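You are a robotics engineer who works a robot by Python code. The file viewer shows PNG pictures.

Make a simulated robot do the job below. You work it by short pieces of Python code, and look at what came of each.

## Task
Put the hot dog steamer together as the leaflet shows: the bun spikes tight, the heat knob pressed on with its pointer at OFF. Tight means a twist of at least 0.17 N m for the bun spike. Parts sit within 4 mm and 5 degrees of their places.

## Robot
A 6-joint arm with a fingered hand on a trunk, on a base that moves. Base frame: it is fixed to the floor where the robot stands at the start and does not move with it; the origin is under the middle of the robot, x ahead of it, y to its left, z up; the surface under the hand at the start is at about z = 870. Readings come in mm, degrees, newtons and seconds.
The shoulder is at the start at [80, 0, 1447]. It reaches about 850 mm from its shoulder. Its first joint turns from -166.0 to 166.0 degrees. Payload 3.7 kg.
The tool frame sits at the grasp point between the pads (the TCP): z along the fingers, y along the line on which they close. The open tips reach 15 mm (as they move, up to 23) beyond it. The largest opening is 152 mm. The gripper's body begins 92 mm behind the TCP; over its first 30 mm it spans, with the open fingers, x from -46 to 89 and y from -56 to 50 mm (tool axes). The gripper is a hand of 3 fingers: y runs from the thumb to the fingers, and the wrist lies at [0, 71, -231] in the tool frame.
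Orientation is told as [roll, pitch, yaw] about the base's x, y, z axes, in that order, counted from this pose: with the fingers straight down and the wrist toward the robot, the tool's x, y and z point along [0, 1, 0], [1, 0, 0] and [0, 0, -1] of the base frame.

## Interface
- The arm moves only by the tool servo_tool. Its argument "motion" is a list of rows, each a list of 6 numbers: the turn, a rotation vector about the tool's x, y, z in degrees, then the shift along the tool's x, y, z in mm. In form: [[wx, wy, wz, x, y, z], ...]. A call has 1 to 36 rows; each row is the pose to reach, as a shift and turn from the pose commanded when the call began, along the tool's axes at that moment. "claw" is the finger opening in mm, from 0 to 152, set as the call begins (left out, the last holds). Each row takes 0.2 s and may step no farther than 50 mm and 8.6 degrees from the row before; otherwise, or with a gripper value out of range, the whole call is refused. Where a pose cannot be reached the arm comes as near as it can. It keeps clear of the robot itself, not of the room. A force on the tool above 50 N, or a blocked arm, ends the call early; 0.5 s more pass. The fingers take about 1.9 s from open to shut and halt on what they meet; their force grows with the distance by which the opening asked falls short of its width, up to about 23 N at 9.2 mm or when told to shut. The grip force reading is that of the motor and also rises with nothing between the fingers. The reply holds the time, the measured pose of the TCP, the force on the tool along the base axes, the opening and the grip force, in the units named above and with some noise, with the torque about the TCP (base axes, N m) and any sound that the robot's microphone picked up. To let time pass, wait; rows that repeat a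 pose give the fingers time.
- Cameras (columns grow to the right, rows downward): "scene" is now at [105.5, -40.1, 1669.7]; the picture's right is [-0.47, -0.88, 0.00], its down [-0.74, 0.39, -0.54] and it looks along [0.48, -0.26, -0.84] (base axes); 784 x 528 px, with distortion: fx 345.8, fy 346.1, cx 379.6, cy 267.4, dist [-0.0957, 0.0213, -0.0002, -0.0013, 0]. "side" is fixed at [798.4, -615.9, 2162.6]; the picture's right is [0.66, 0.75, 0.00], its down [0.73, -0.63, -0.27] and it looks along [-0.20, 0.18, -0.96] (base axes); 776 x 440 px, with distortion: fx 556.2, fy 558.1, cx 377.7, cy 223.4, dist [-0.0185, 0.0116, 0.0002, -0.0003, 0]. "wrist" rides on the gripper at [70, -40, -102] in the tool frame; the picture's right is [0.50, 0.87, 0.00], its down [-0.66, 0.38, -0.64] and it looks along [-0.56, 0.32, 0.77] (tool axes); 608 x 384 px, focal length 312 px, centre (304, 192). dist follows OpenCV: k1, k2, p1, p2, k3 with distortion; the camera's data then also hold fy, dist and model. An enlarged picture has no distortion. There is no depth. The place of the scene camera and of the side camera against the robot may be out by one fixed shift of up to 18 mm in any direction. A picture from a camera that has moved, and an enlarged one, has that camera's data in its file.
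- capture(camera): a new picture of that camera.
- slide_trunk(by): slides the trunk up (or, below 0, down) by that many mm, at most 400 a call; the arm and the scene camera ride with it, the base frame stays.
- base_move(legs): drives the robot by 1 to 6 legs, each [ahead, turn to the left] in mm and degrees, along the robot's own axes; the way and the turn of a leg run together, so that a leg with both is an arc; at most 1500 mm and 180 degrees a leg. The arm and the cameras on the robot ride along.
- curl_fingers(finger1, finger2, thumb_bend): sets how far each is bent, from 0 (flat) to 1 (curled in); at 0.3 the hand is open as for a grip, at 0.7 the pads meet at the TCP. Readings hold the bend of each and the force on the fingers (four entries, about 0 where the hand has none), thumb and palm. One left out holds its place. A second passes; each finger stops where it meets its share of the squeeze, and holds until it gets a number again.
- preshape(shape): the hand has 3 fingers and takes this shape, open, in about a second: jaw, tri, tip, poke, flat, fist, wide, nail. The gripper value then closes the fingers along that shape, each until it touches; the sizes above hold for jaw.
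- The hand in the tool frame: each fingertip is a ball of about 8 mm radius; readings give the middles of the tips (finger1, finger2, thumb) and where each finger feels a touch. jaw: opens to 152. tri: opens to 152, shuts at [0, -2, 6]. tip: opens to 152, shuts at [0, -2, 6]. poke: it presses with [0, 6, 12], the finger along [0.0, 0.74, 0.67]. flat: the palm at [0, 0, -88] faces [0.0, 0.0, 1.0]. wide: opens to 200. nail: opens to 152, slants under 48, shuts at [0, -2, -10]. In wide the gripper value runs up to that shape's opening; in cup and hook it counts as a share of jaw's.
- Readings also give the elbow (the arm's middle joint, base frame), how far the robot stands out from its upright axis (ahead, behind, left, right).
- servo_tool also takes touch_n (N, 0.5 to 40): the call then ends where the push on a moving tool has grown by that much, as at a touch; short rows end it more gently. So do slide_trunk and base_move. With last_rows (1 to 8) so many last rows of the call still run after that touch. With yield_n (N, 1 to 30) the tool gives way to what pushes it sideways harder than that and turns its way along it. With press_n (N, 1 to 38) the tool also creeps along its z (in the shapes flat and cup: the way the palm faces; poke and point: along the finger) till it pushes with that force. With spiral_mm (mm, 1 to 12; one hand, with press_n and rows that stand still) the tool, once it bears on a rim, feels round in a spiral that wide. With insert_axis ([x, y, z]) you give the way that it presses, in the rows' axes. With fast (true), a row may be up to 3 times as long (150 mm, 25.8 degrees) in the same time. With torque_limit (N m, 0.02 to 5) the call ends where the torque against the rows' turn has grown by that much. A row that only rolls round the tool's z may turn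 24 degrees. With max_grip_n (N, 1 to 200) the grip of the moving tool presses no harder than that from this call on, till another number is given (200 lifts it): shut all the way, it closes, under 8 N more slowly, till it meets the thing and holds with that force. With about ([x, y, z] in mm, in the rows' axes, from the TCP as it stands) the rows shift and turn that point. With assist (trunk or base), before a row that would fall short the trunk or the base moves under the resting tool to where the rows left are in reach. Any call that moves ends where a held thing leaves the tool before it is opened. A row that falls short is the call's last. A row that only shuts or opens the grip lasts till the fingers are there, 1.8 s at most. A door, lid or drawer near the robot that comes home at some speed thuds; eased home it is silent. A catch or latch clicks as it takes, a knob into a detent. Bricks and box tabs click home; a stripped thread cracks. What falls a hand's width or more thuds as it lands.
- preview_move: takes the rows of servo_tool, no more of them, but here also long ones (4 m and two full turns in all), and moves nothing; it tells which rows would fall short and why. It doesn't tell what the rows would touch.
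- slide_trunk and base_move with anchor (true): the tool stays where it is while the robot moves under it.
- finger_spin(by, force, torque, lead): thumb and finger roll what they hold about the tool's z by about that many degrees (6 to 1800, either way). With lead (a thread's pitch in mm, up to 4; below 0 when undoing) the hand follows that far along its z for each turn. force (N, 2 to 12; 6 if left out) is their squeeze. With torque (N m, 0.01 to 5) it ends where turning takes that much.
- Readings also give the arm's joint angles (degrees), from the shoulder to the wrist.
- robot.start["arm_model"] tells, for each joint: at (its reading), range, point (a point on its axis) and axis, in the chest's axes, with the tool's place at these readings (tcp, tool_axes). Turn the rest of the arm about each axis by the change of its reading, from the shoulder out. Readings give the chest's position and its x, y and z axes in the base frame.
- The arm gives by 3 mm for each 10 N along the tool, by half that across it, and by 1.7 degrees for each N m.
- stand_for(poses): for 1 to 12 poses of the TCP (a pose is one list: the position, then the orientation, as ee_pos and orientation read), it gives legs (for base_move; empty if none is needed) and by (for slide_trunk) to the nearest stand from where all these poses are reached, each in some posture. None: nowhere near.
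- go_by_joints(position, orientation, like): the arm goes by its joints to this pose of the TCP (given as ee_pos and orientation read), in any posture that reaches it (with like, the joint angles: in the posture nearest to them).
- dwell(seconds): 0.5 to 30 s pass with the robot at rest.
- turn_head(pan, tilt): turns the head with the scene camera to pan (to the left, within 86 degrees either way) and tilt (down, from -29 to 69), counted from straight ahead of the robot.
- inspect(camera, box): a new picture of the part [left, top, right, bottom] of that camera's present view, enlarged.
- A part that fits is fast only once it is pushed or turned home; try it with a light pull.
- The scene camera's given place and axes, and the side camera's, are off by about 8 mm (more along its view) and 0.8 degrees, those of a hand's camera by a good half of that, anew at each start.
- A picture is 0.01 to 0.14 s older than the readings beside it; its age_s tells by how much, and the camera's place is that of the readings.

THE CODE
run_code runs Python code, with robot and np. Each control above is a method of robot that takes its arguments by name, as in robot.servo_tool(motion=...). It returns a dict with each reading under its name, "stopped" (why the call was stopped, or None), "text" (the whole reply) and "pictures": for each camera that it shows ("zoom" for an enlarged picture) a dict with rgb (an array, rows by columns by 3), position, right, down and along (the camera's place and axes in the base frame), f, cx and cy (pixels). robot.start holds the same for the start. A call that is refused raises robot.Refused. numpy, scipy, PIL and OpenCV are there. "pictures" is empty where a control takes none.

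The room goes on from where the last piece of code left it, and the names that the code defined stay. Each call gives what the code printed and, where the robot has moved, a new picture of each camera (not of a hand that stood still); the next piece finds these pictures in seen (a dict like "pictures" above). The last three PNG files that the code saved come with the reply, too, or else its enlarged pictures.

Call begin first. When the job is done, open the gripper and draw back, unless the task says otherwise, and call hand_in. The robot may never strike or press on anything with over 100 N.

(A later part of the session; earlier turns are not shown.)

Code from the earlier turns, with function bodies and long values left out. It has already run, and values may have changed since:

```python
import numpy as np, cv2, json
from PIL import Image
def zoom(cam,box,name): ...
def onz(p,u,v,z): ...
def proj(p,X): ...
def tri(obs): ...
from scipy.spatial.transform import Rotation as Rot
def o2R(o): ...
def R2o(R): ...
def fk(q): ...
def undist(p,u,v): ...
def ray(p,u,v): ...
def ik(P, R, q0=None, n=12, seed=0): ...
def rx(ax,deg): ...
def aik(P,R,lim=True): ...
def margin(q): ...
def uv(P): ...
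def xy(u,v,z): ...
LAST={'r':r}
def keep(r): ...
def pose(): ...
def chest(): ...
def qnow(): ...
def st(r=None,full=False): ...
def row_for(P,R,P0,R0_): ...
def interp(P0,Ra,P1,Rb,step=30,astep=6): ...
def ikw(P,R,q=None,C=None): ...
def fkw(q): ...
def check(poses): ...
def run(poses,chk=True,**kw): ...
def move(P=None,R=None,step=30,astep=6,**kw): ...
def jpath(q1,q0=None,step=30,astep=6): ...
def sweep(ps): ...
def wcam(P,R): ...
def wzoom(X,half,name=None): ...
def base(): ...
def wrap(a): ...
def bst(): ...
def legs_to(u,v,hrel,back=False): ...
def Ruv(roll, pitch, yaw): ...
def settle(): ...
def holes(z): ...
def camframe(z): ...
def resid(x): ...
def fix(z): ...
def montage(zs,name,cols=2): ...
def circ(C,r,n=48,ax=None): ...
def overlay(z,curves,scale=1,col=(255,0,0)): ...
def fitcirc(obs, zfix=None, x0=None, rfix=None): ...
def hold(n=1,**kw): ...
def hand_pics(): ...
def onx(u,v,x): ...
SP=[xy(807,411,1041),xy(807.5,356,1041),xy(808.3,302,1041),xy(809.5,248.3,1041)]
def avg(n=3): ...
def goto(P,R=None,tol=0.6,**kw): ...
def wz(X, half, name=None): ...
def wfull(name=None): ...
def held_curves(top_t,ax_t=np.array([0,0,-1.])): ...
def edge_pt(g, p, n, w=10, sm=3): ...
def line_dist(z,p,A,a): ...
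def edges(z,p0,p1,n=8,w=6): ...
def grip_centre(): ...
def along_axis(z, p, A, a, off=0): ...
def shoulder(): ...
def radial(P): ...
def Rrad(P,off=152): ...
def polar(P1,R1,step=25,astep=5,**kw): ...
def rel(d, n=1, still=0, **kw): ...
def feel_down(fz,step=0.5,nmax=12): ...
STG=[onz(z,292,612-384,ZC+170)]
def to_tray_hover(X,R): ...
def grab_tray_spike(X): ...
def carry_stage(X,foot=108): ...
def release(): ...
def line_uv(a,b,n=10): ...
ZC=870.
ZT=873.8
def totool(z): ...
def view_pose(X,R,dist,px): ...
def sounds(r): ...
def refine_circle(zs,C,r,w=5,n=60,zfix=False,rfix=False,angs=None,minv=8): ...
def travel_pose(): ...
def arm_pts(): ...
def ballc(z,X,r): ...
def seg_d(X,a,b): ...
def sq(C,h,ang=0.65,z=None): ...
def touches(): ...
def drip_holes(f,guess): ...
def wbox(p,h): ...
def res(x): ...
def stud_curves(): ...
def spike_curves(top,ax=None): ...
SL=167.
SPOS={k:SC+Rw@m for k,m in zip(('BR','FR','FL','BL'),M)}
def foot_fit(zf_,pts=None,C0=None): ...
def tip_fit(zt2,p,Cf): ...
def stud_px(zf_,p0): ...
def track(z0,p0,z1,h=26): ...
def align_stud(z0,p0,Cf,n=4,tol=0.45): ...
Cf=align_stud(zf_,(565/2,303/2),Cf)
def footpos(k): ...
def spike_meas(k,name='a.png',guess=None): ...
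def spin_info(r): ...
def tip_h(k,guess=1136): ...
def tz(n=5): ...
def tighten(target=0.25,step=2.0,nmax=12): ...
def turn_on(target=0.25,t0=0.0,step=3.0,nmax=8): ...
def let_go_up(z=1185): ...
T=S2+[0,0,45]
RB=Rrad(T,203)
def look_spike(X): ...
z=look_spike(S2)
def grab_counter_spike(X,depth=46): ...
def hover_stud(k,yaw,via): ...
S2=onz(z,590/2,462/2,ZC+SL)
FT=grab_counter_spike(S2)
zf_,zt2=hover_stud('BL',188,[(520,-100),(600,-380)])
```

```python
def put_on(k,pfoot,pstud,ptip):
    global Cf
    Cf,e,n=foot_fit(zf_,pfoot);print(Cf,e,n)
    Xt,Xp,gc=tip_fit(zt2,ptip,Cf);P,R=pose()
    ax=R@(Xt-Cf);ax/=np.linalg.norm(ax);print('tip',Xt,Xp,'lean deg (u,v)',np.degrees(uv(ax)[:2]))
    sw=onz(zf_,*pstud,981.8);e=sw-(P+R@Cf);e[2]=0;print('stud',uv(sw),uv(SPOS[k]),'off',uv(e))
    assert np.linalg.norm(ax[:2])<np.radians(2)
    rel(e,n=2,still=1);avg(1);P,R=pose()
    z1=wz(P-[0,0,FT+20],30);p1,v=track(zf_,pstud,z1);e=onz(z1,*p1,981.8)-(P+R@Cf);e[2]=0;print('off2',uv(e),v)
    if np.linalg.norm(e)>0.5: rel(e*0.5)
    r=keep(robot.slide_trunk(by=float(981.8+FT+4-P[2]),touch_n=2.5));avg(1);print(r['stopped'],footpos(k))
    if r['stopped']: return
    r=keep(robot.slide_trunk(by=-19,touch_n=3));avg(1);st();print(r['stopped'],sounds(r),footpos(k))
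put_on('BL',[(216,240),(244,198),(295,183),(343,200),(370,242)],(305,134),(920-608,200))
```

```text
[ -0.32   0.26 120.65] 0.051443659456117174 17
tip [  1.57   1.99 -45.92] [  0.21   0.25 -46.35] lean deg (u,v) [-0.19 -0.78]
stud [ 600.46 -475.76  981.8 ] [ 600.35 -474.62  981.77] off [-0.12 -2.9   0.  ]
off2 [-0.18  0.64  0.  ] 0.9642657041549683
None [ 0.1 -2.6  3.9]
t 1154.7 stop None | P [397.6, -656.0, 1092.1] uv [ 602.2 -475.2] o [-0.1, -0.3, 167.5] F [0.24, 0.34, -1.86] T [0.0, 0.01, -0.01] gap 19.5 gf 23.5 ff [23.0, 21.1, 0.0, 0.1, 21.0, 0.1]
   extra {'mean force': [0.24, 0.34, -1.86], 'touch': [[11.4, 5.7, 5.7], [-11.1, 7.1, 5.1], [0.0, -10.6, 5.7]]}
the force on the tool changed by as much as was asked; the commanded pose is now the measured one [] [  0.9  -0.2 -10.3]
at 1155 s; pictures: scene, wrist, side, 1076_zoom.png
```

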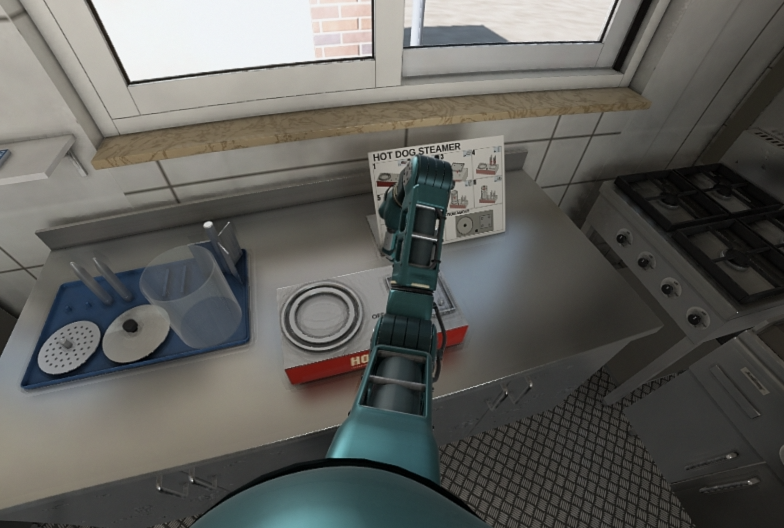

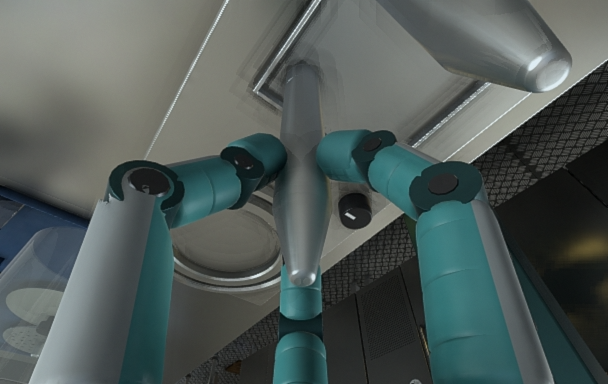

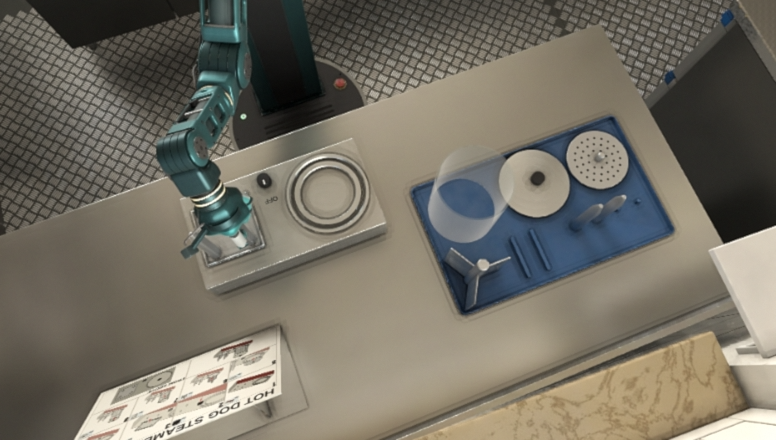

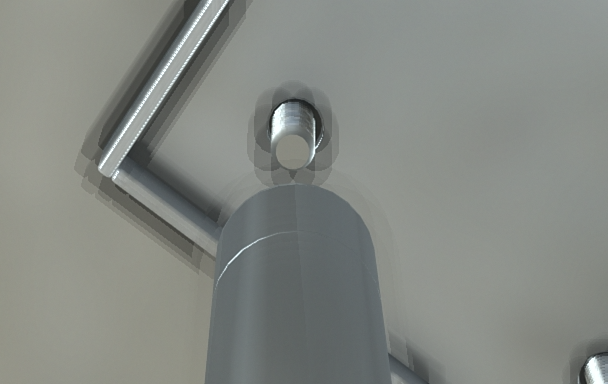

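```python
def run_down(k,yaw,first=True,nmax=6):
    R=Ruv(0,0,yaw);tot=0
    if first: feel_down(0.3,nmax=5)
    for i in range(nmax):
        if i or not first:
            hold(3,claw=34);goto(np.r_[SPOS[k][:2],1091],R,tol=1.2)
        r=keep(robot.finger_spin(by=1200,force=8,lead=1.25,torque=0.12));spin_info(r);tot+=r['fingers rolled']
        if r['stopped']: break
    print('total',tot)
    hold(3,claw=34);goto(np.r_[SPOS[k][:2],1090],R,tol=1.2);spike_meas(k,'a.png',1133)
run_down('BL',188)
```

```text
z 1092.1 [0.3, 1.1, -1.79] [0.0, 0.02, -0.005]
  z 1092.0 [2.14, 0.62, -0.06] [-0.025, 0.01, 0.02]
  z 1092.0 [1.66, 2.0, 0.16] [0.01, -0.015, -0.015]
  z 1091.9 [2.62, 1.15, 1.6] [-0.015, -0.035, -0.02]
{'stopped': None, 'mean force': [0.02, 0.31, 0.01], 'fingers rolled': 480.0, 'strokes': 8} t 1225.5 [398.1, -655.9, 1087.2] [-1.6, 0.4, 167.0] []
{'stopped': None, 'mean force': [0.09, 0.13, 0.23], 'fingers rolled': 480.0, 'strokes': 8} t 1298.0 [397.0, -655.9, 1085.8] [-1.4, 0.1, 166.7] []
{'stopped': 'the twist at the wrist rose to the torque asked for', 'mean force': [-0.18, -0.35, -0.06], 'fingers rolled': 219.0, 'strokes': 5} t 1348.3 [397.8, -655.4, 1087.5] [-0.8, 0.2, 165.7] []
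total 1179.0
at 1356 s; pictures: scene, wrist, side, a.png
```

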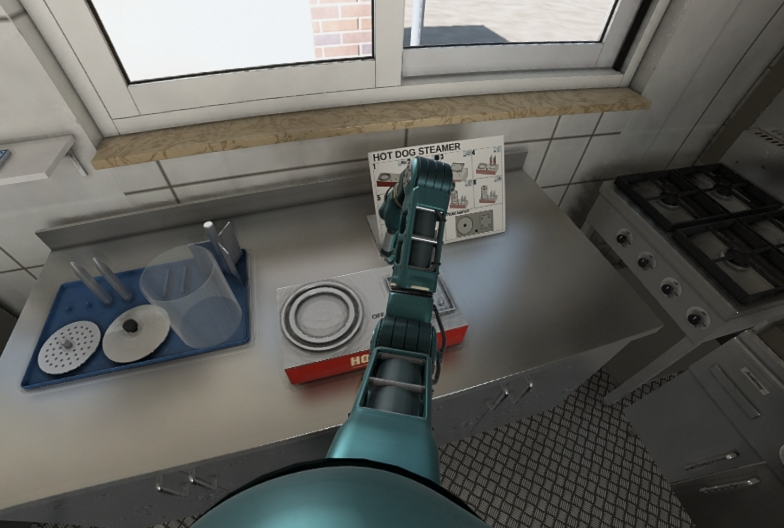

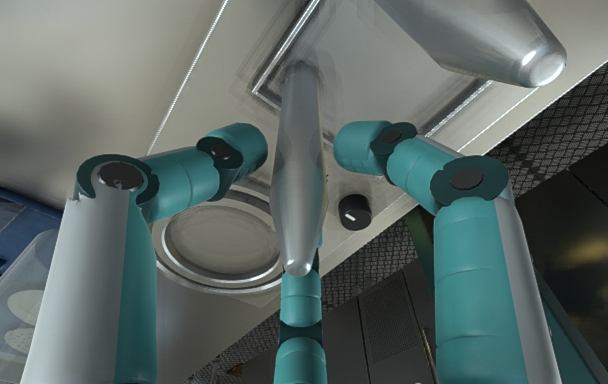

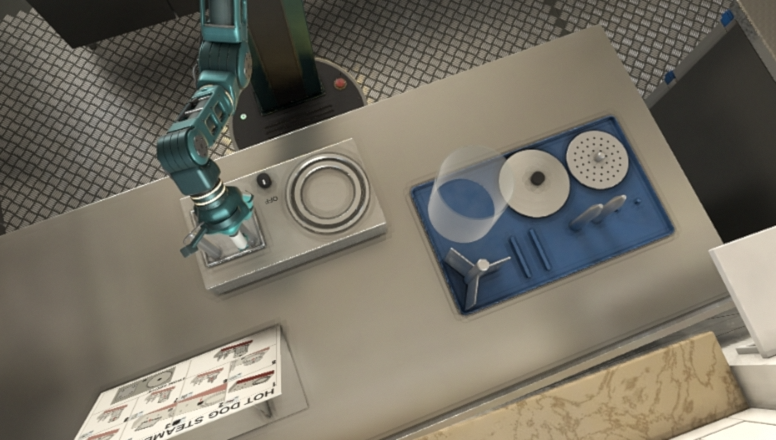

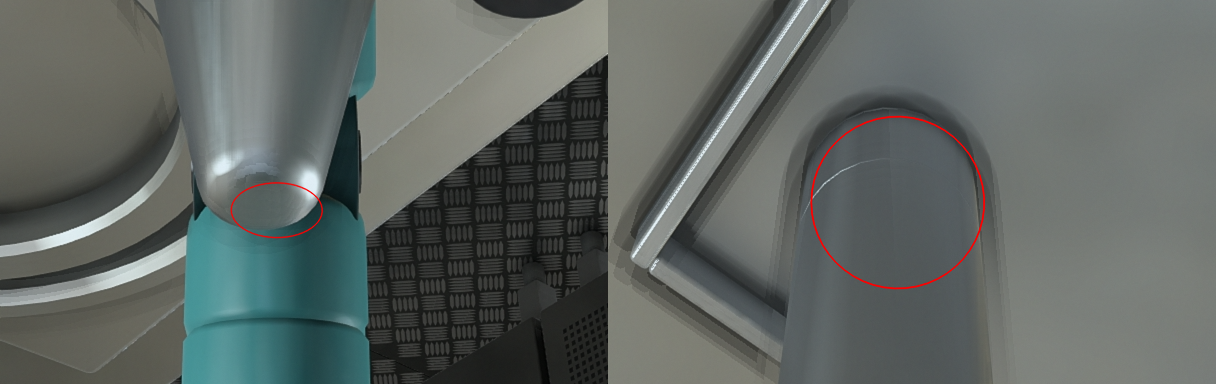

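```python
def tighten2(k,yaw,target=0.245):
    for rep in range(3):
        r=goto(np.r_[SPOS[k][:2],1090],Ruv(0,0,yaw),tol=1.0,astep=4,touch_n=4);assert not r['stopped']
        t0=0.0
        hold(3,claw=0,max_grip_n=6);hold(12,claw=0,max_grip_n=200)
        t,F,s=tz();print('gripped',round(t,3),F,LAST['r']['grasp_force'],LAST['r']['finger_gap'],LAST['r']['finger forces'])
        if turn_on(target,0,3.0,14):
            t=tz(8);print('final',t)
            if t[0]>target-0.015: return
            if turn_on(target,0,3.0,3): print('final',tz(8));return
        hold(3,claw=0,max_grip_n=4);hold(4,claw=34)
tighten2('BL',201)
```

```text
gripped -0.004 [-1.2  1.4  0.1] 16.1 19.6 [12.4, 15.8, 0.1, 0.1, 15.6, 0.0]
yaw 177.8 Tz 0.155 [-3.2  2.4 -0. ] None []
yaw 175.0 Tz 0.19 [-1.6  1.5 -0. ] None []
yaw 171.9 Tz 0.182 [-3.1  2.6 -0.1] None []
yaw 169.0 Tz 0.22 [-0.9  2.9 -0.1] None []
yaw 166.3 Tz 0.222 [-0.6  2.7  0. ] None []
yaw 163.0 Tz 0.24 [-3.1  2.6 -0.5] None []
yaw 160.4 Tz 0.24 [-2.6  3.4 -0.2] None []
yaw 157.2 Tz 0.283 [-2.4  3.6  0.2] None []
final (0.265, array([-2.4,  3.8,  0.1]), [])
at 1397 s; pictures: scene, wrist, side
```

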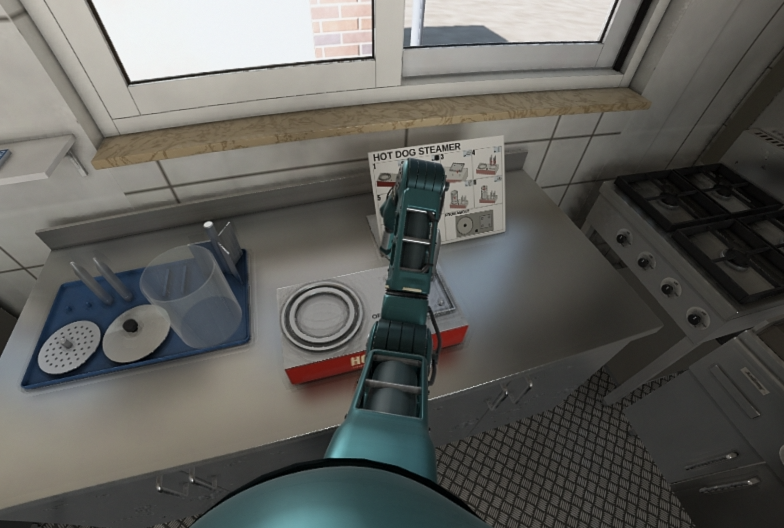

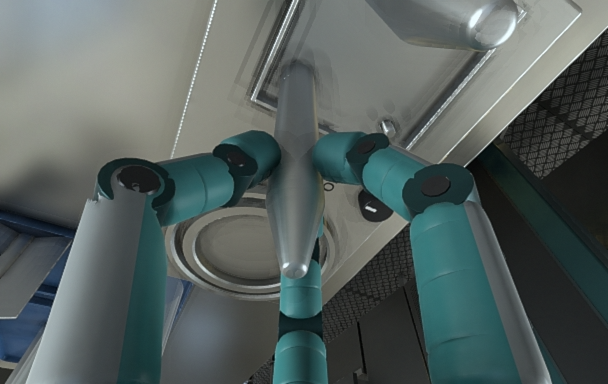

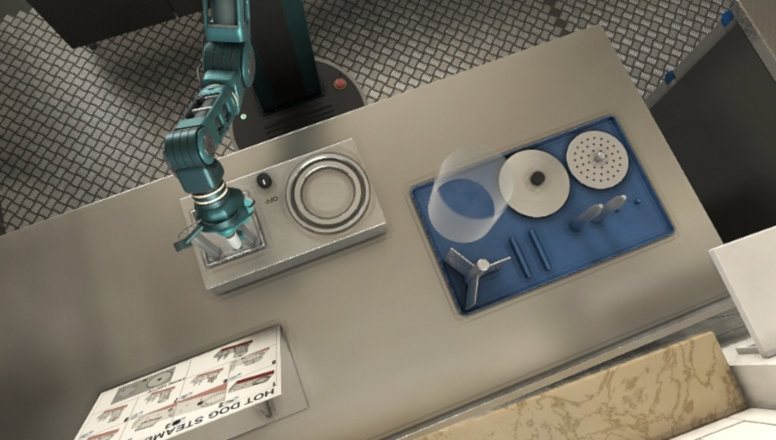

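```python
let_go_up()
hold(3,claw=46)
def travel_pose(z=1165,rad=600):
    c,A=chest();T=c+A@np.array([rad,0,0.]);T[2]=z
    return T,Rrad(T,205)
T=xy(600,-330,1185);st(polar(T,Rrad(T,205)))
T,R=travel_pose();st(polar(T,R))
def drive(u,v,back=False,creep=None,h=0):
    L=legs_to(u,v,h,back);print(L)
    r=keep(robot.base_move(legs=L));st(r);avg(1);bst();assert not r['stopped']
    if creep is not None:
        d=creep-uv(base()[0])[0]
        if abs(d)>2: r=keep(robot.base_move(legs=[[float(d),0]]));avg(1);bst();assert not r['stopped']
drive(45,272,creep=69)
for yaw in (195,200,205): print([ikw(s+[0,0,40],Ruv(0,0,yaw),C=(np.r_[chest()[0][:2],1345],chest()[1])) for s in SP[2:]])
```

```text
t 1401.3 stop None | P [394.6, -657.8, 1090.4] uv [ 600. -478.] o [0.2, -0.2, 156.8] F [0.27, 0.1, 0.21] T [-0.03, 0.01, 0.01] gap 35.8 gf 0.0 ff [0.0, 0.0, 0.1, 0.0, 0.1, 0.1]
   extra {'mean force': [0.27, 0.1, 0.21]}
t 1407.6 stop None | P [393.8, -657.7, 1186.6] uv [ 599.2 -478.1] o [0.1, -0.2, 156.8] F [-0.6, -0.9, 0.3] T [0.01, 0.02, 0.01] gap 35.8 gf 0.0 ff [0.0, 0.0, 0.0, 0.0, 0.1, 0.0]
   extra {"joints allow a turn about the tool's z of": [10.0, -80.0]}
t 1410.6 stop None | P [447.9, -518.5, 1182.6] uv [ 601.1 -328.8] o [0.0, 0.4, 178.1] F [-0.6, 0.8, -0.6] T [-0.02, -0.01, 0.01] gap 45.0 gf 0.0 ff [0.0, 0.0, 0.0, 0.0, 0.0, 0.1]
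   extra {"joints allow a turn about the tool's z of": [10.0, -50.0]}
t 1411.7 stop None | P [462.3, -461.2, 1164.6] uv [ 594.5 -270.1] o [-0.1, -0.1, -175.2] F [0.3, -0.5, -0.1] T [0.0, 0.01, 0.03] gap 45.0 gf 0.0 ff [0.0, 0.1, 0.0, 0.0, 0.0, 0.1]
   extra {"joints allow a turn about the tool's z of": [10.0, -50.0]}
[[0.0, 84.18491625581174], [545.845508950861, 0.0], [0.0, -84.50306741733301]]
t 1422.1 stop None | P [694.3, 7.0, 1163.3] uv [647.9 249.7] o [-0.1, -0.2, -176.4] F [-0.3, 0.2, 0.7] T [-0.02, -0.01, 0.02] gap 45.0 gf 0.0 ff [0.0, 0.0, 0.0, 0.0, 0.1, 0.0]
base uv [ 47.5 256.8] head rel -0.7 chest z 1476.3 q [  3.8  39.9  94.2  18.2 -97.6 159.8]
base uv [ 68.4 255.6] head rel -0.7 chest z 1476.6 q [  3.8  39.9  94.3  18.2 -97.6 159.8]
[array([ -3.45,  69.06,  40.52,   8.35, -70.38, 167.7 ]), array([  1.63,  70.04,  38.62,  11.75, -70.31, 162.51])]
[array([ -2.87,  69.65,  39.17,  12.07, -70.57, 162.05]), array([  2.18,  70.89,  36.67,  15.4 , -70.49, 156.79])]
[array([ -2.31,  70.5 ,  37.23,  15.7 , -70.78, 156.34]), array([  2.72,  72.07,  33.97,  18.95, -70.6 , 150.94])]
at 1425 s; pictures: scene, wrist, side
```

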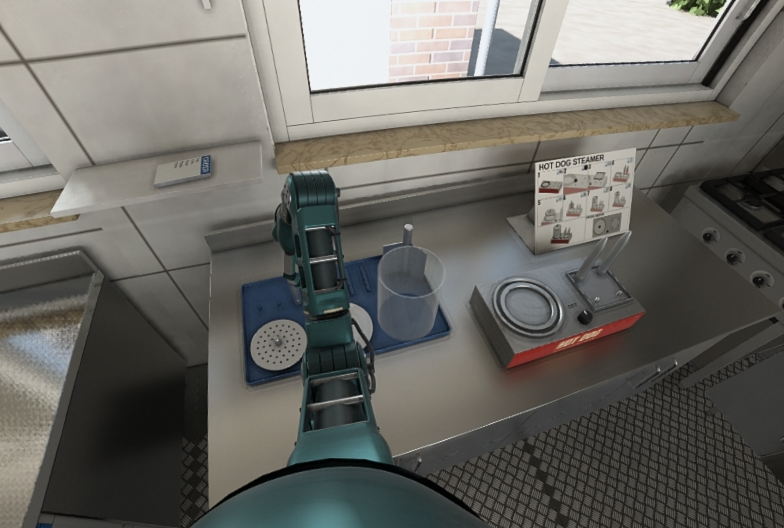

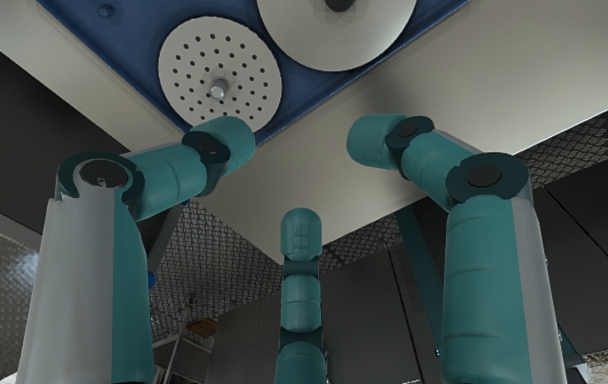

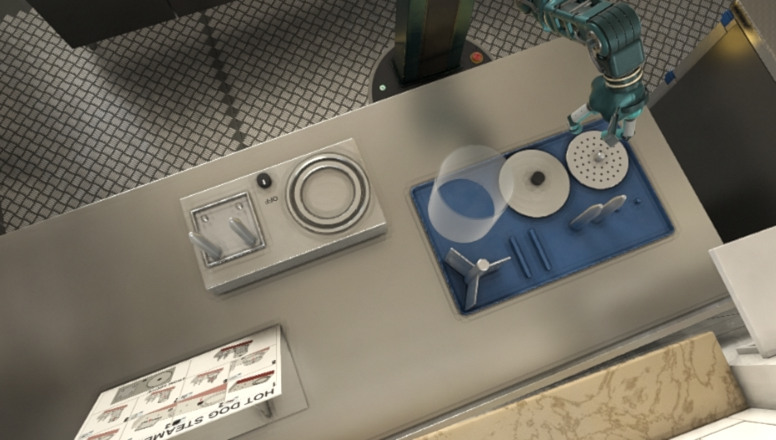

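```python
RS=Ruv(0,0,202)
SP[2][2]=SP[3][2]=ZT+SL
to_tray_hover(SP[3],RS)
z=wz(SP[3]-[0,0,50],70)
Image.fromarray(overlay(z,spike_curves(SP[3])+spike_curves(SP[2]),2)).save('a.png')
```

```text
t 1425.8 stop None | P [760.5, -20.5, 1130.6] uv [719.5 247.1] o [-0.1, -0.1, -178.7] F [0.0, 0.0, 0.0] T [-0.01, -0.01, -0.01] gap 45.1 gf 0.1 ff [0.0, 0.0, 0.0, 0.1, 0.2, 0.0]
   extra {"joints allow a turn about the tool's z of": [10.0, -80.0]}
t 1428.3 stop None | P [761.6, -19.9, 1130.8] uv [720.3 248.1] o [-0.1, -0.1, -178.7] F [-0.1, 0.1, -1.1] T [-0.01, 0.03, 0.01] gap 45.1 gf 0.0 ff [0.1, 0.1, 0.1, 0.1, 0.1, 0.0]
t 1429.3 stop None | P [843.9, -51.7, 1121.2] uv [808.6 247.1] o [0.2, -0.2, -178.1] F [0.4, -0.7, 0.6] T [-0.02, -0.02, 0.0] gap 45.1 gf 0.0 ff [0.0, 0.0, 0.0, 0.1, 0.1, 0.1]
   extra {"joints allow a turn about the tool's z of": [10.0, -10.0]}
t 1435.7 stop None | P [845.3, -51.33, 1078.97] uv [809.7 248. ] o [-0.2, 0.3, -178.6] F [0.18, -0.03, -0.02] T [0.0, -0.013, 0.04] gap 45.1 gf 0.0 ff [0.0, 0.0, 0.0, 0.0, 0.0, 0.0]
   extra {'mean force': [0.18, -0.03, -0.02]}
at 1436 s; pictures: scene, wrist, side, a.png
```

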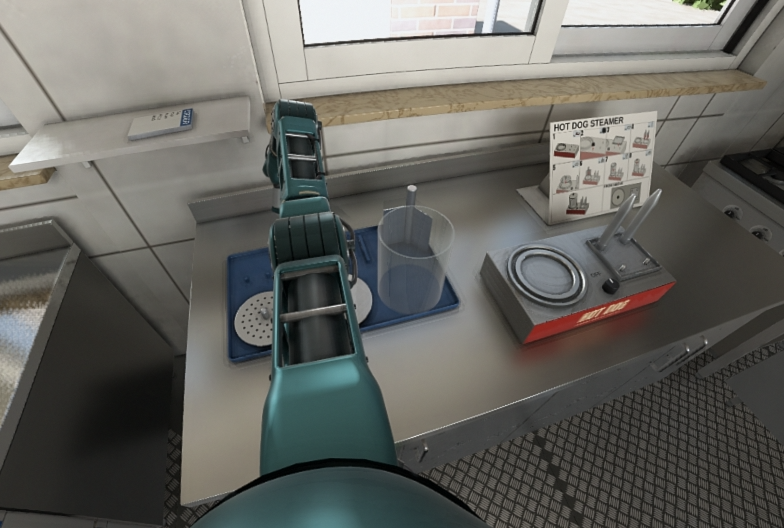

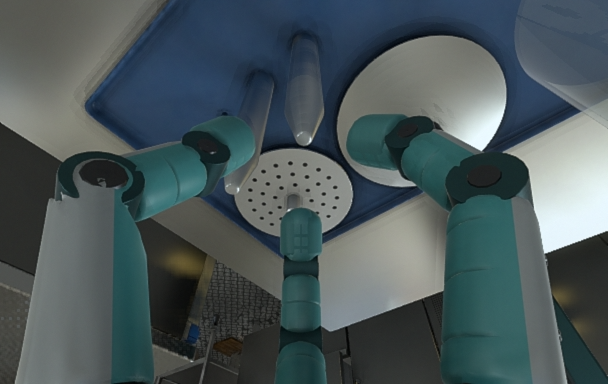

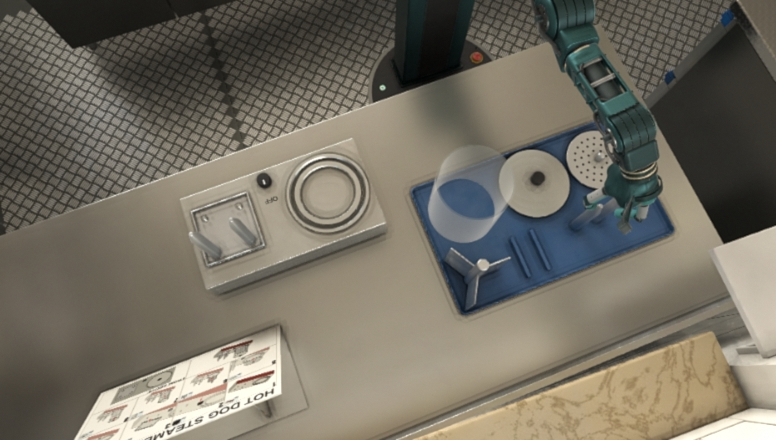

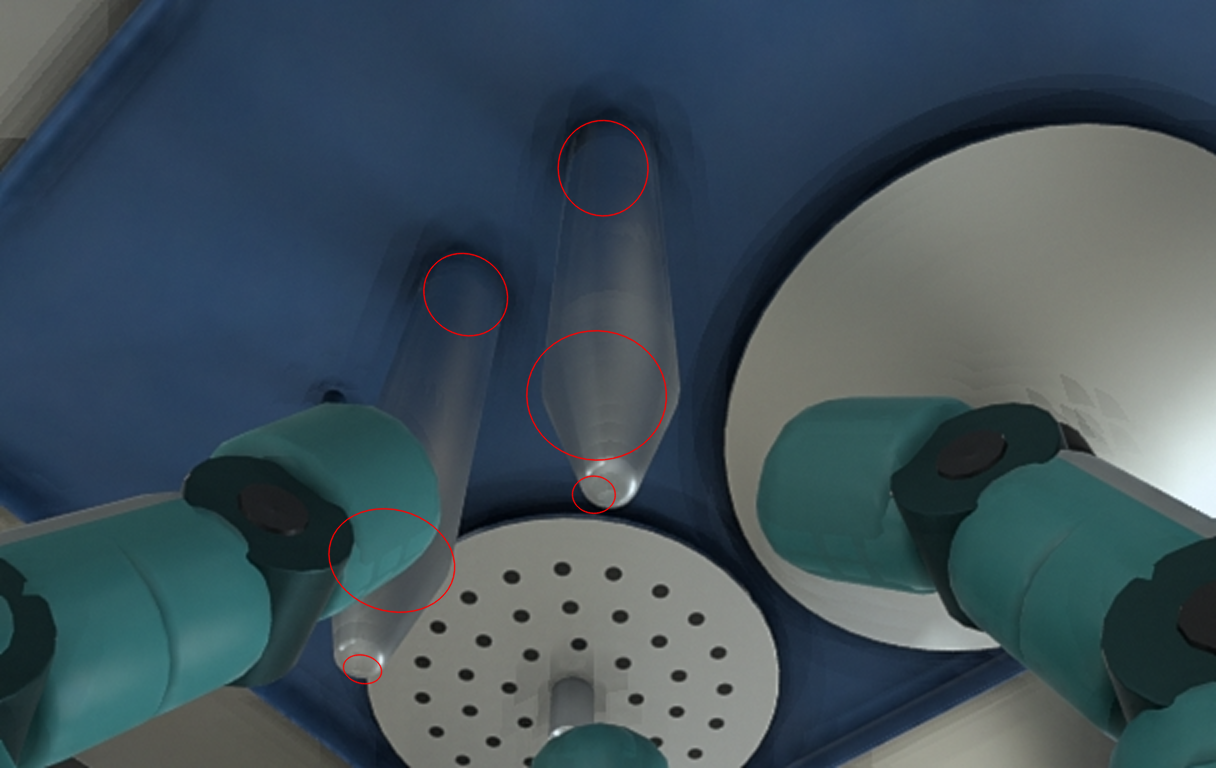

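```python
SP[3]=onz(z,609/2,489/2,ZT+SL);SP[2]=onz(z,358/2,664/2,ZT+SL);print(uv(SP[3]),uv(SP[2]))
def grab_tray_spike(X,depth=46):
    P,R=pose();d=X-P;d[2]=0;rel(d,n=2);avg(1);st()
    r=keep(robot.slide_trunk(by=float(X[2]-depth-pose()[0][2]),touch_n=3));avg(1);st()
    assert not r['stopped']
    f1=wfull()
    hold(3,claw=0,max_grip_n=5);r=hold(14,claw=0,max_grip_n=200);avg(2);st()
    ft=pose()[0][2]-ZT
    f2=wfull()
    for k in range(4):
        r=keep(robot.slide_trunk(by=5,touch_n=8));avg(1);print('  ',LAST['r']['ee_pos'],LAST['r']['mean force'],LAST['r']['wrist_torque'],r['stopped'])
    f3=wfull()
    montage([f1,f2,f3],'a.png');return ft
FT=grab_tray_spike(SP[3]);print(FT)
```

```text
[ 808.91  245.9  1040.8 ] [ 808.34  300.33 1040.8 ]
t 1436.9 stop None | P [844.4, -52.8, 1078.2] uv [809.4 246.3] o [-0.2, 0.3, -178.6] F [-0.05, 0.41, -0.35] T [0.02, -0.02, -0.01] gap 45.1 gf 0.0 ff [0.0, 0.0, 0.0, 0.0, 0.0, 0.0]
   extra {'mean force': [-0.05, 0.41, -0.35]}
t 1443.1 stop None | P [843.4, -52.4, 995.1] uv [808.3 246.3] o [-0.2, 0.3, -178.6] F [-0.26, 0.22, -0.19] T [-0.02, 0.04, -0.01] gap 45.1 gf 0.1 ff [0.1, 0.1, 0.0, 0.0, 0.0, 0.0]
   extra {'mean force': [-0.26, 0.22, -0.19]}
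t 1449.1 stop None | P [844.6, -53.1, 995.4] uv [809.7 246. ] o [-0.2, 0.2, -178.6] F [-0.14, 0.24, -0.03] T [0.015, 0.025, 0.0] gap 20.1 gf 16.5 ff [14.1, 13.5, 0.1, 0.0, 14.0, 0.0]
   extra {'mean force': [-0.14, 0.24, -0.03], 'touch': [[12.0, 6.3, 6.2], [-10.2, 6.0, 6.1], [0.7, -12.3, 4.8]]}
   [843.8, -52.9, 1001.1] [0.23, -0.26, -1.49] [0.01, 0.01, 0.01] None
   [843.0, -52.9, 1006.0] [-0.11, -0.28, -1.74] [0.01, 0.0, 0.03] None
   [843.9, -54.0, 1009.7] [-0.39, 0.02, -1.8] [0.01, -0.01, -0.01] None
   [844.2, -53.6, 1015.6] [-0.2, 0.19, -1.7] [-0.02, 0.01, -0.03] None
121.60000000000002
at 1455 s; pictures: scene, wrist, side, a.png
```

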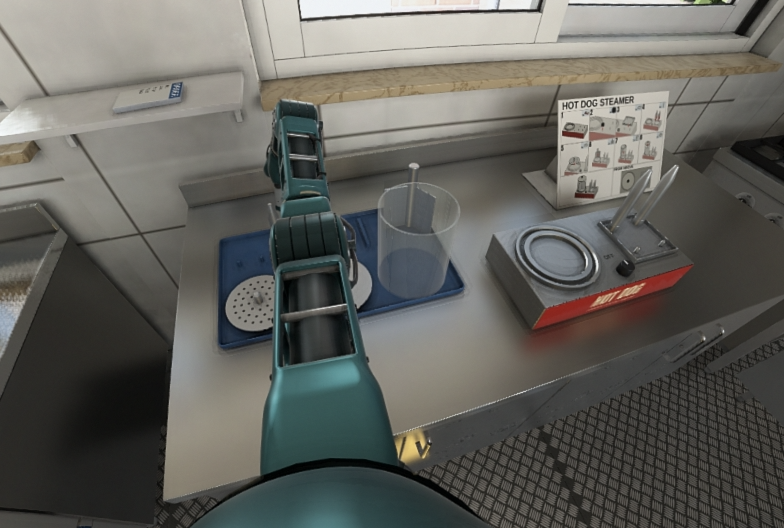

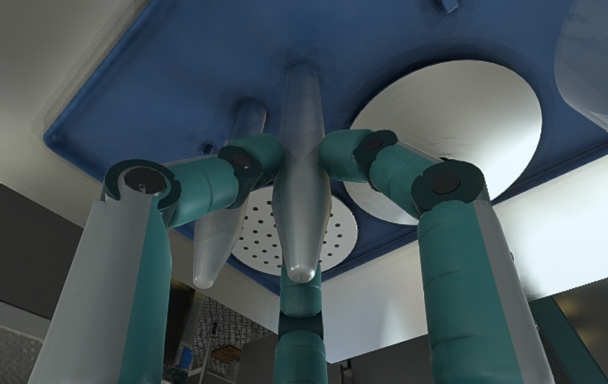

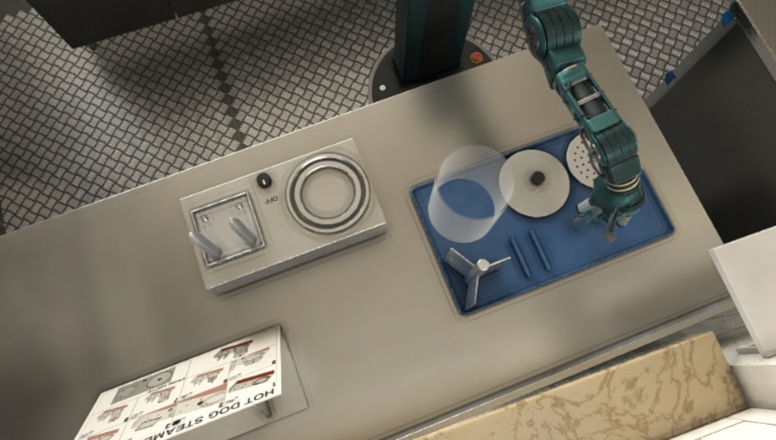

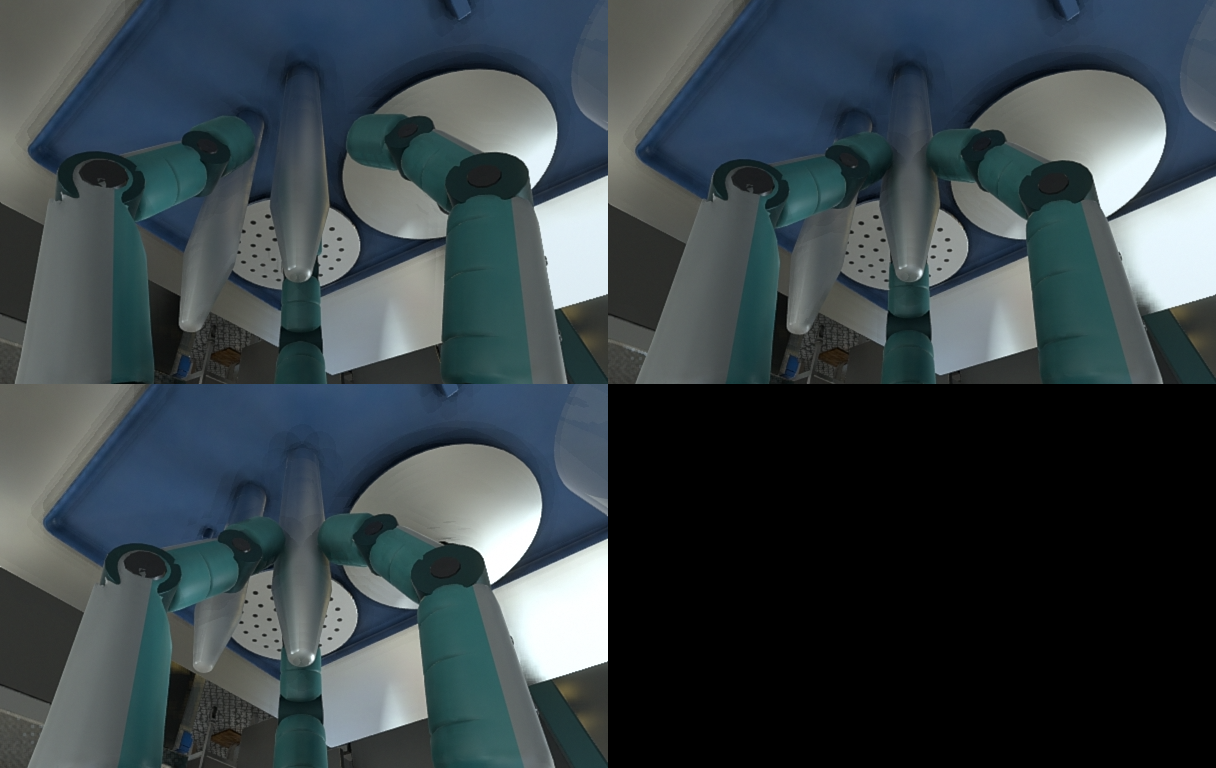

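```python
r=keep(robot.slide_trunk(by=float(1470-chest()[0][2]),touch_n=10));st(r);assert not r['stopped']
move(xy(720,250,1150),RS,step=15)
T=xy(590,240,1085);move(T,Rrad(T,203),step=15)
T=xy(450,-15,ZC+FT+50)
r=polar(T,Rrad(T,203),step=20);assert not r['stopped']
avg(1);move(T-[0,0,38],Rrad(T,203),step=8);avg(2);st()
r=move(T-[0,0,56],step=1.2,touch_n=2);avg(2);st();assert r['stopped']
if LAST['r']['mean force'][2]<-0.8: feel_down(-0.8,nmax=6)
f1=wfull();release();P,R=pose();S3=np.r_[P[:2],ZC+SL];f2=wfull()
st(move(np.r_[P[:2],1078],step=10));f3=wfull()
T=xy(620,200,1130);st(polar(T,Rrad(T,203)))
to_tray_hover(SP[2],RS)
z=wz(SP[2]-[0,0,50],70)
montage([f1,f2,f3,overlay(z,spike_curves(SP[2]))],'a.png')
```

```text
t 1467.5 stop None | P [842.9, -53.1, 1202.0] uv [808.1 245.5] o [-0.2, 0.3, -178.6] F [-0.4, -0.2, -1.7] T [-0.01, -0.01, 0.0] gap 20.0 gf 23.0 ff [21.2, 19.8, 0.1, 0.1, 20.0, 0.2]
   extra {'touch': [[10.2, 6.0, 4.7], [-9.6, 5.6, 5.2], [0.8, -11.8, 4.8]]}
t 1478.7 stop None | P [416.55, -172.85, 1004.05] uv [450.7 -16. ] o [0.0, 0.1, 140.6] F [-0.06, -0.1, -1.66] T [-0.005, 0.005, 0.01] gap 19.8 gf 23.3 ff [21.9, 19.5, 0.0, 0.0, 20.5, 0.1]
   extra {'mean force': [-0.06, -0.1, -1.66], 'touch': [[11.6, 5.9, 4.5], [-10.1, 6.1, 6.3], [0.9, -12.3, 5.4]]}
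t 1482.9 stop None | P [415.8, -173.45, 989.45] uv [450.2 -16.8] o [0.0, 0.1, 140.6] F [-0.1, -0.06, -1.79] T [0.03, 0.015, -0.02] gap 19.9 gf 23.3 ff [22.6, 19.9, 0.0, 0.0, 20.7, 0.1]
   extra {'mean force': [-0.1, -0.06, -1.79], 'touch': [[11.3, 5.5, 4.9], [-9.8, 5.9, 5.8], [0.7, -12.1, 5.2]]}
  z 989.3 [0.1, 0.16, -0.18] [0.02, -0.01, 0.01]
t 1489.7 stop None | P [416.1, -171.67, 989.6] uv [449.9 -15.1] o [0.0, 0.1, 140.6] F [-0.06, -0.03, 0.16] T [-0.027, 0.0, 0.0] gap 46.5 gf 0.0 ff [0.1, 0.0, 0.1, 0.0, 0.0, 0.0]
   extra {'mean force': [-0.06, -0.03, 0.16]}
t 1491.9 stop None | P [416.2, -172.6, 1078.2] uv [450.3 -15.9] o [0.0, 0.1, 140.6] F [-0.2, -0.4, 0.4] T [0.02, -0.01, 0.0] gap 46.5 gf 0.0 ff [0.1, 0.0, 0.0, 0.0, 0.0, 0.0]
   extra {"joints allow a turn about the tool's z of": [10.0, -40.0]}
t 1495.0 stop None | P [649.6, -30.6, 1130.9] uv [619.2 198.8] o [-0.1, -0.3, 175.5] F [1.5, 0.2, 0.8] T [0.03, -0.01, 0.03] gap 46.5 gf 0.1 ff [0.0, 0.0, 0.0, 0.1, 0.0, 0.0]
   extra {"joints allow a turn about the tool's z of": [10.0, -50.0]}
t 1496.8 stop None | P [780.6, 28.2, 1129.0] uv [721.3 299.8] o [0.0, -0.3, -178.2] F [0.2, -0.1, 0.8] T [0.03, 0.07, -0.05] gap 46.5 gf 0.2 ff [0.1, 0.1, 0.0, 0.0, 0.0, 0.0]
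   extra {"joints allow a turn about the tool's z of": [10.0, -80.0]}
t 1499.1 stop None | P [781.2, 27.0, 1130.3] uv [722.3 298.9] o [0.1, 0.2, -178.3] F [0.3, 0.0, 0.1] T [-0.02, -0.02, 0.03] gap 46.5 gf 0.0 ff [0.1, 0.0, 0.1, 0.0, 0.1, 0.0]
t 1500.2 stop None | P [859.6, -1.3, 1118.5] uv [805.6 299.8] o [-0.1, -0.1, -178.3] F [0.0, -0.2, 0.7] T [-0.03, -0.03, 0.01] gap 46.6 gf 0.1 ff [0.0, 0.0, 0.0, 0.1, 0.0, 0.0]
   extra {"joints allow a turn about the tool's z of": [10.0, -20.0]}
t 1506.7 stop None | P [863.33, -1.3, 1082.53] uv [809.1 301.1] o [0.0, 0.1, -178.3] F [0.24, 0.12, 0.01] T [-0.003, -0.003, 0.0] gap 46.6 gf 0.0 ff [0.0, 0.0, 0.0, 0.0, 0.1, 0.1]
   extra {'mean force': [0.24, 0.12, 0.01]}
at 1507 s; pictures: scene, wrist, side, a.png
```

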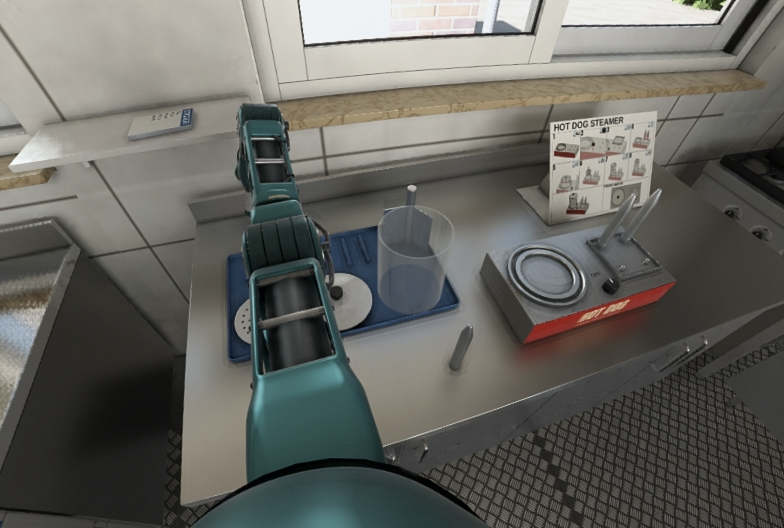

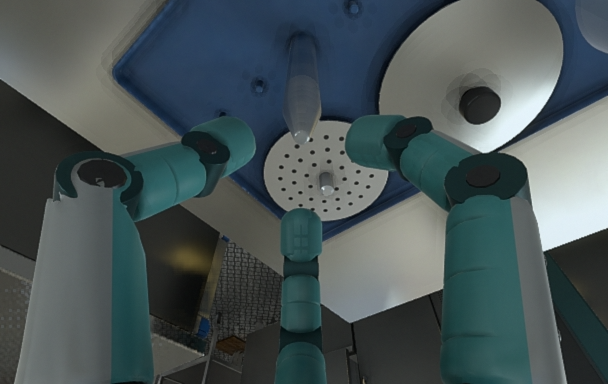

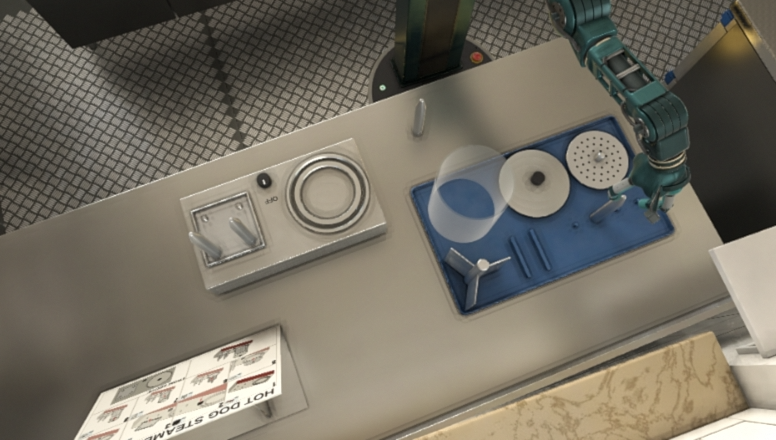

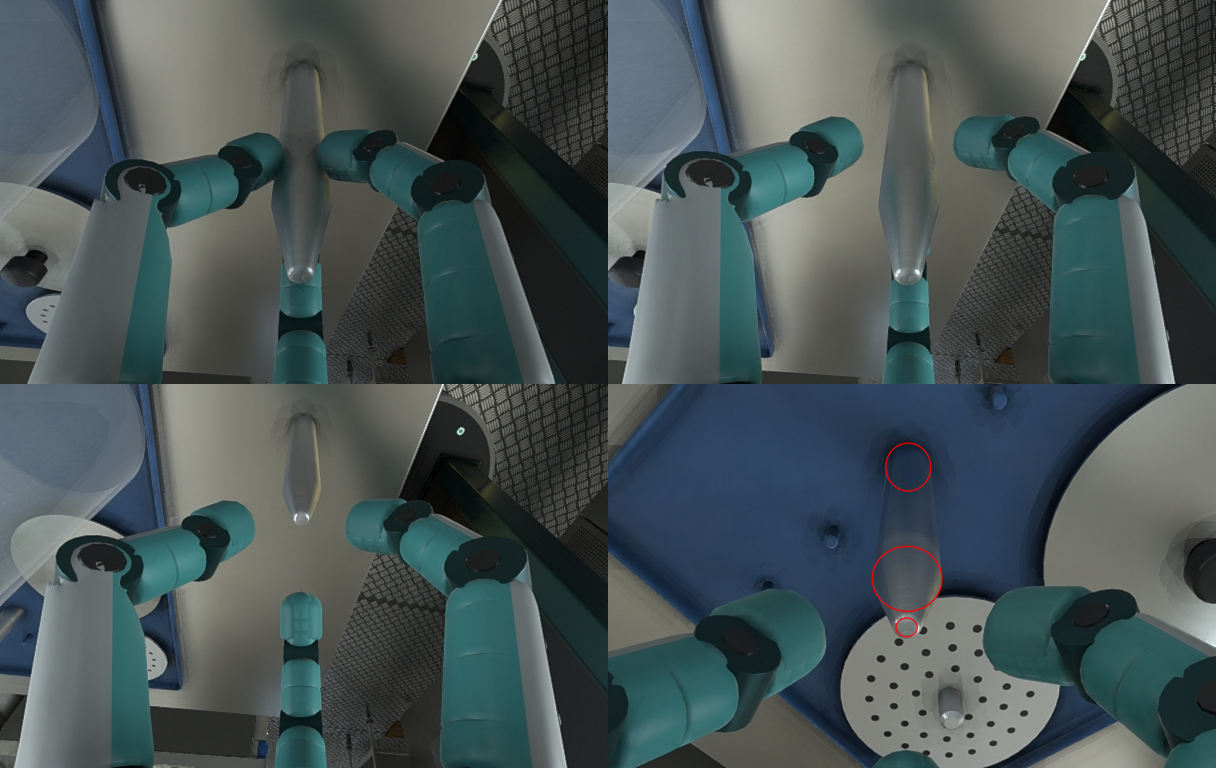

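```python
FT=grab_tray_spike(SP[2])-1;print(FT)
r=keep(robot.slide_trunk(by=float(1477-chest()[0][2]),touch_n=10));st(r);assert not r['stopped']
move(xy(720,280,1170),RS,step=15)
T,R=travel_pose(1165,590);st(move(T,R,step=15))
drive(-10,-300,back=True)
```

```text
t 1507.7 stop None | P [861.1, -1.5, 1081.4] uv [807.1 300.2] o [0.0, 0.1, -178.3] F [-0.03, 0.14, -0.03] T [-0.01, 0.0, 0.0] gap 46.6 gf 0.0 ff [0.0, 0.0, 0.0, 0.0, 0.0, 0.0]
   extra {'mean force': [-0.03, 0.14, -0.03]}
t 1514.2 stop None | P [862.8, -0.5, 995.8] uv [808.3 301.7] o [0.0, 0.1, -178.3] F [-0.24, 0.06, 0.06] T [0.02, 0.0, 0.03] gap 46.6 gf 0.0 ff [0.0, 0.0, 0.0, 0.1, 0.1, 0.0]
   extra {'mean force': [-0.24, 0.06, 0.06]}
t 1520.1 stop None | P [864.3, -0.9, 994.6] uv [809.9 301.8] o [0.0, 0.0, -178.3] F [-0.01, -0.02, 0.0] T [0.025, 0.02, -0.005] gap 21.2 gf 15.6 ff [13.4, 13.3, 0.1, 0.0, 13.5, 0.0]
   extra {'mean force': [-0.01, -0.02, 0.0], 'touch': [[10.2, 5.8, 6.2], [-10.4, 5.9, 5.4], [-0.4, -11.5, 5.7]]}
   [861.8, -0.6, 999.3] [0.17, 0.07, -1.59] [-0.01, 0.01, 0.01] None
   [862.2, -2.2, 1005.9] [-0.1, 0.02, -1.87] [-0.07, 0.0, -0.01] None
   [862.8, -1.3, 1008.7] [0.09, 0.33, -2.1] [0.03, 0.03, 0.0] None
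   [861.9, -0.7, 1014.2] [0.08, 0.14, -2.11] [0.02, -0.01, 0.01] None
119.80000000000007
t 1539.0 stop None | P [862.3, -0.5, 1214.2] uv [807.9 301.5] o [0.0, 0.0, -178.3] F [0.1, -0.7, -1.2] T [0.0, -0.02, -0.01] gap 21.7 gf 22.5 ff [20.5, 19.7, 0.0, 0.0, 20.7, 0.1]
   extra {'touch': [[9.7, 6.6, 6.1], [-10.7, 6.9, 5.1], [0.3, -12.3, 4.6]]}
t 1542.5 stop None | P [704.2, 1.8, 1166.4] uv [659.  248.3] o [0.1, -0.4, -176.1] F [0.8, 0.7, -1.8] T [0.01, 0.04, -0.02] gap 21.7 gf 22.8 ff [20.4, 19.3, 0.0, 0.0, 20.6, 0.0]
   extra {'touch': [[9.1, 5.7, 5.2], [-9.5, 6.5, 5.4], [-0.4, -11.9, 4.5]], "joints allow a turn about the tool's z of": [10.0, -50.0]}
[[0.0, 82.77964176750936], [-561.0585055528189, 0.0], [0.0, -82.03892589740197]]
t 1553.3 stop None | P [434.5, -489.2, 1168.1] uv [ 578.3 -306.1] o [0.0, -0.1, -175.9] F [-0.6, 0.4, -2.0] T [0.0, 0.01, -0.02] gap 21.5 gf 23.4 ff [20.1, 18.2, 0.0, 0.0, 21.1, 0.1]
   extra {'touch': [[9.6, 4.6, 5.2], [-11.1, 5.7, 4.7], [-0.2, -13.4, 4.7]]}
base uv [ -13.4 -300.7] head rel -0.5 chest z 1477.2 q [  3.9  38.7  97.5  18.3 -99.4 160.2]
at 1554 s; pictures: scene, wrist, side, a.png
```

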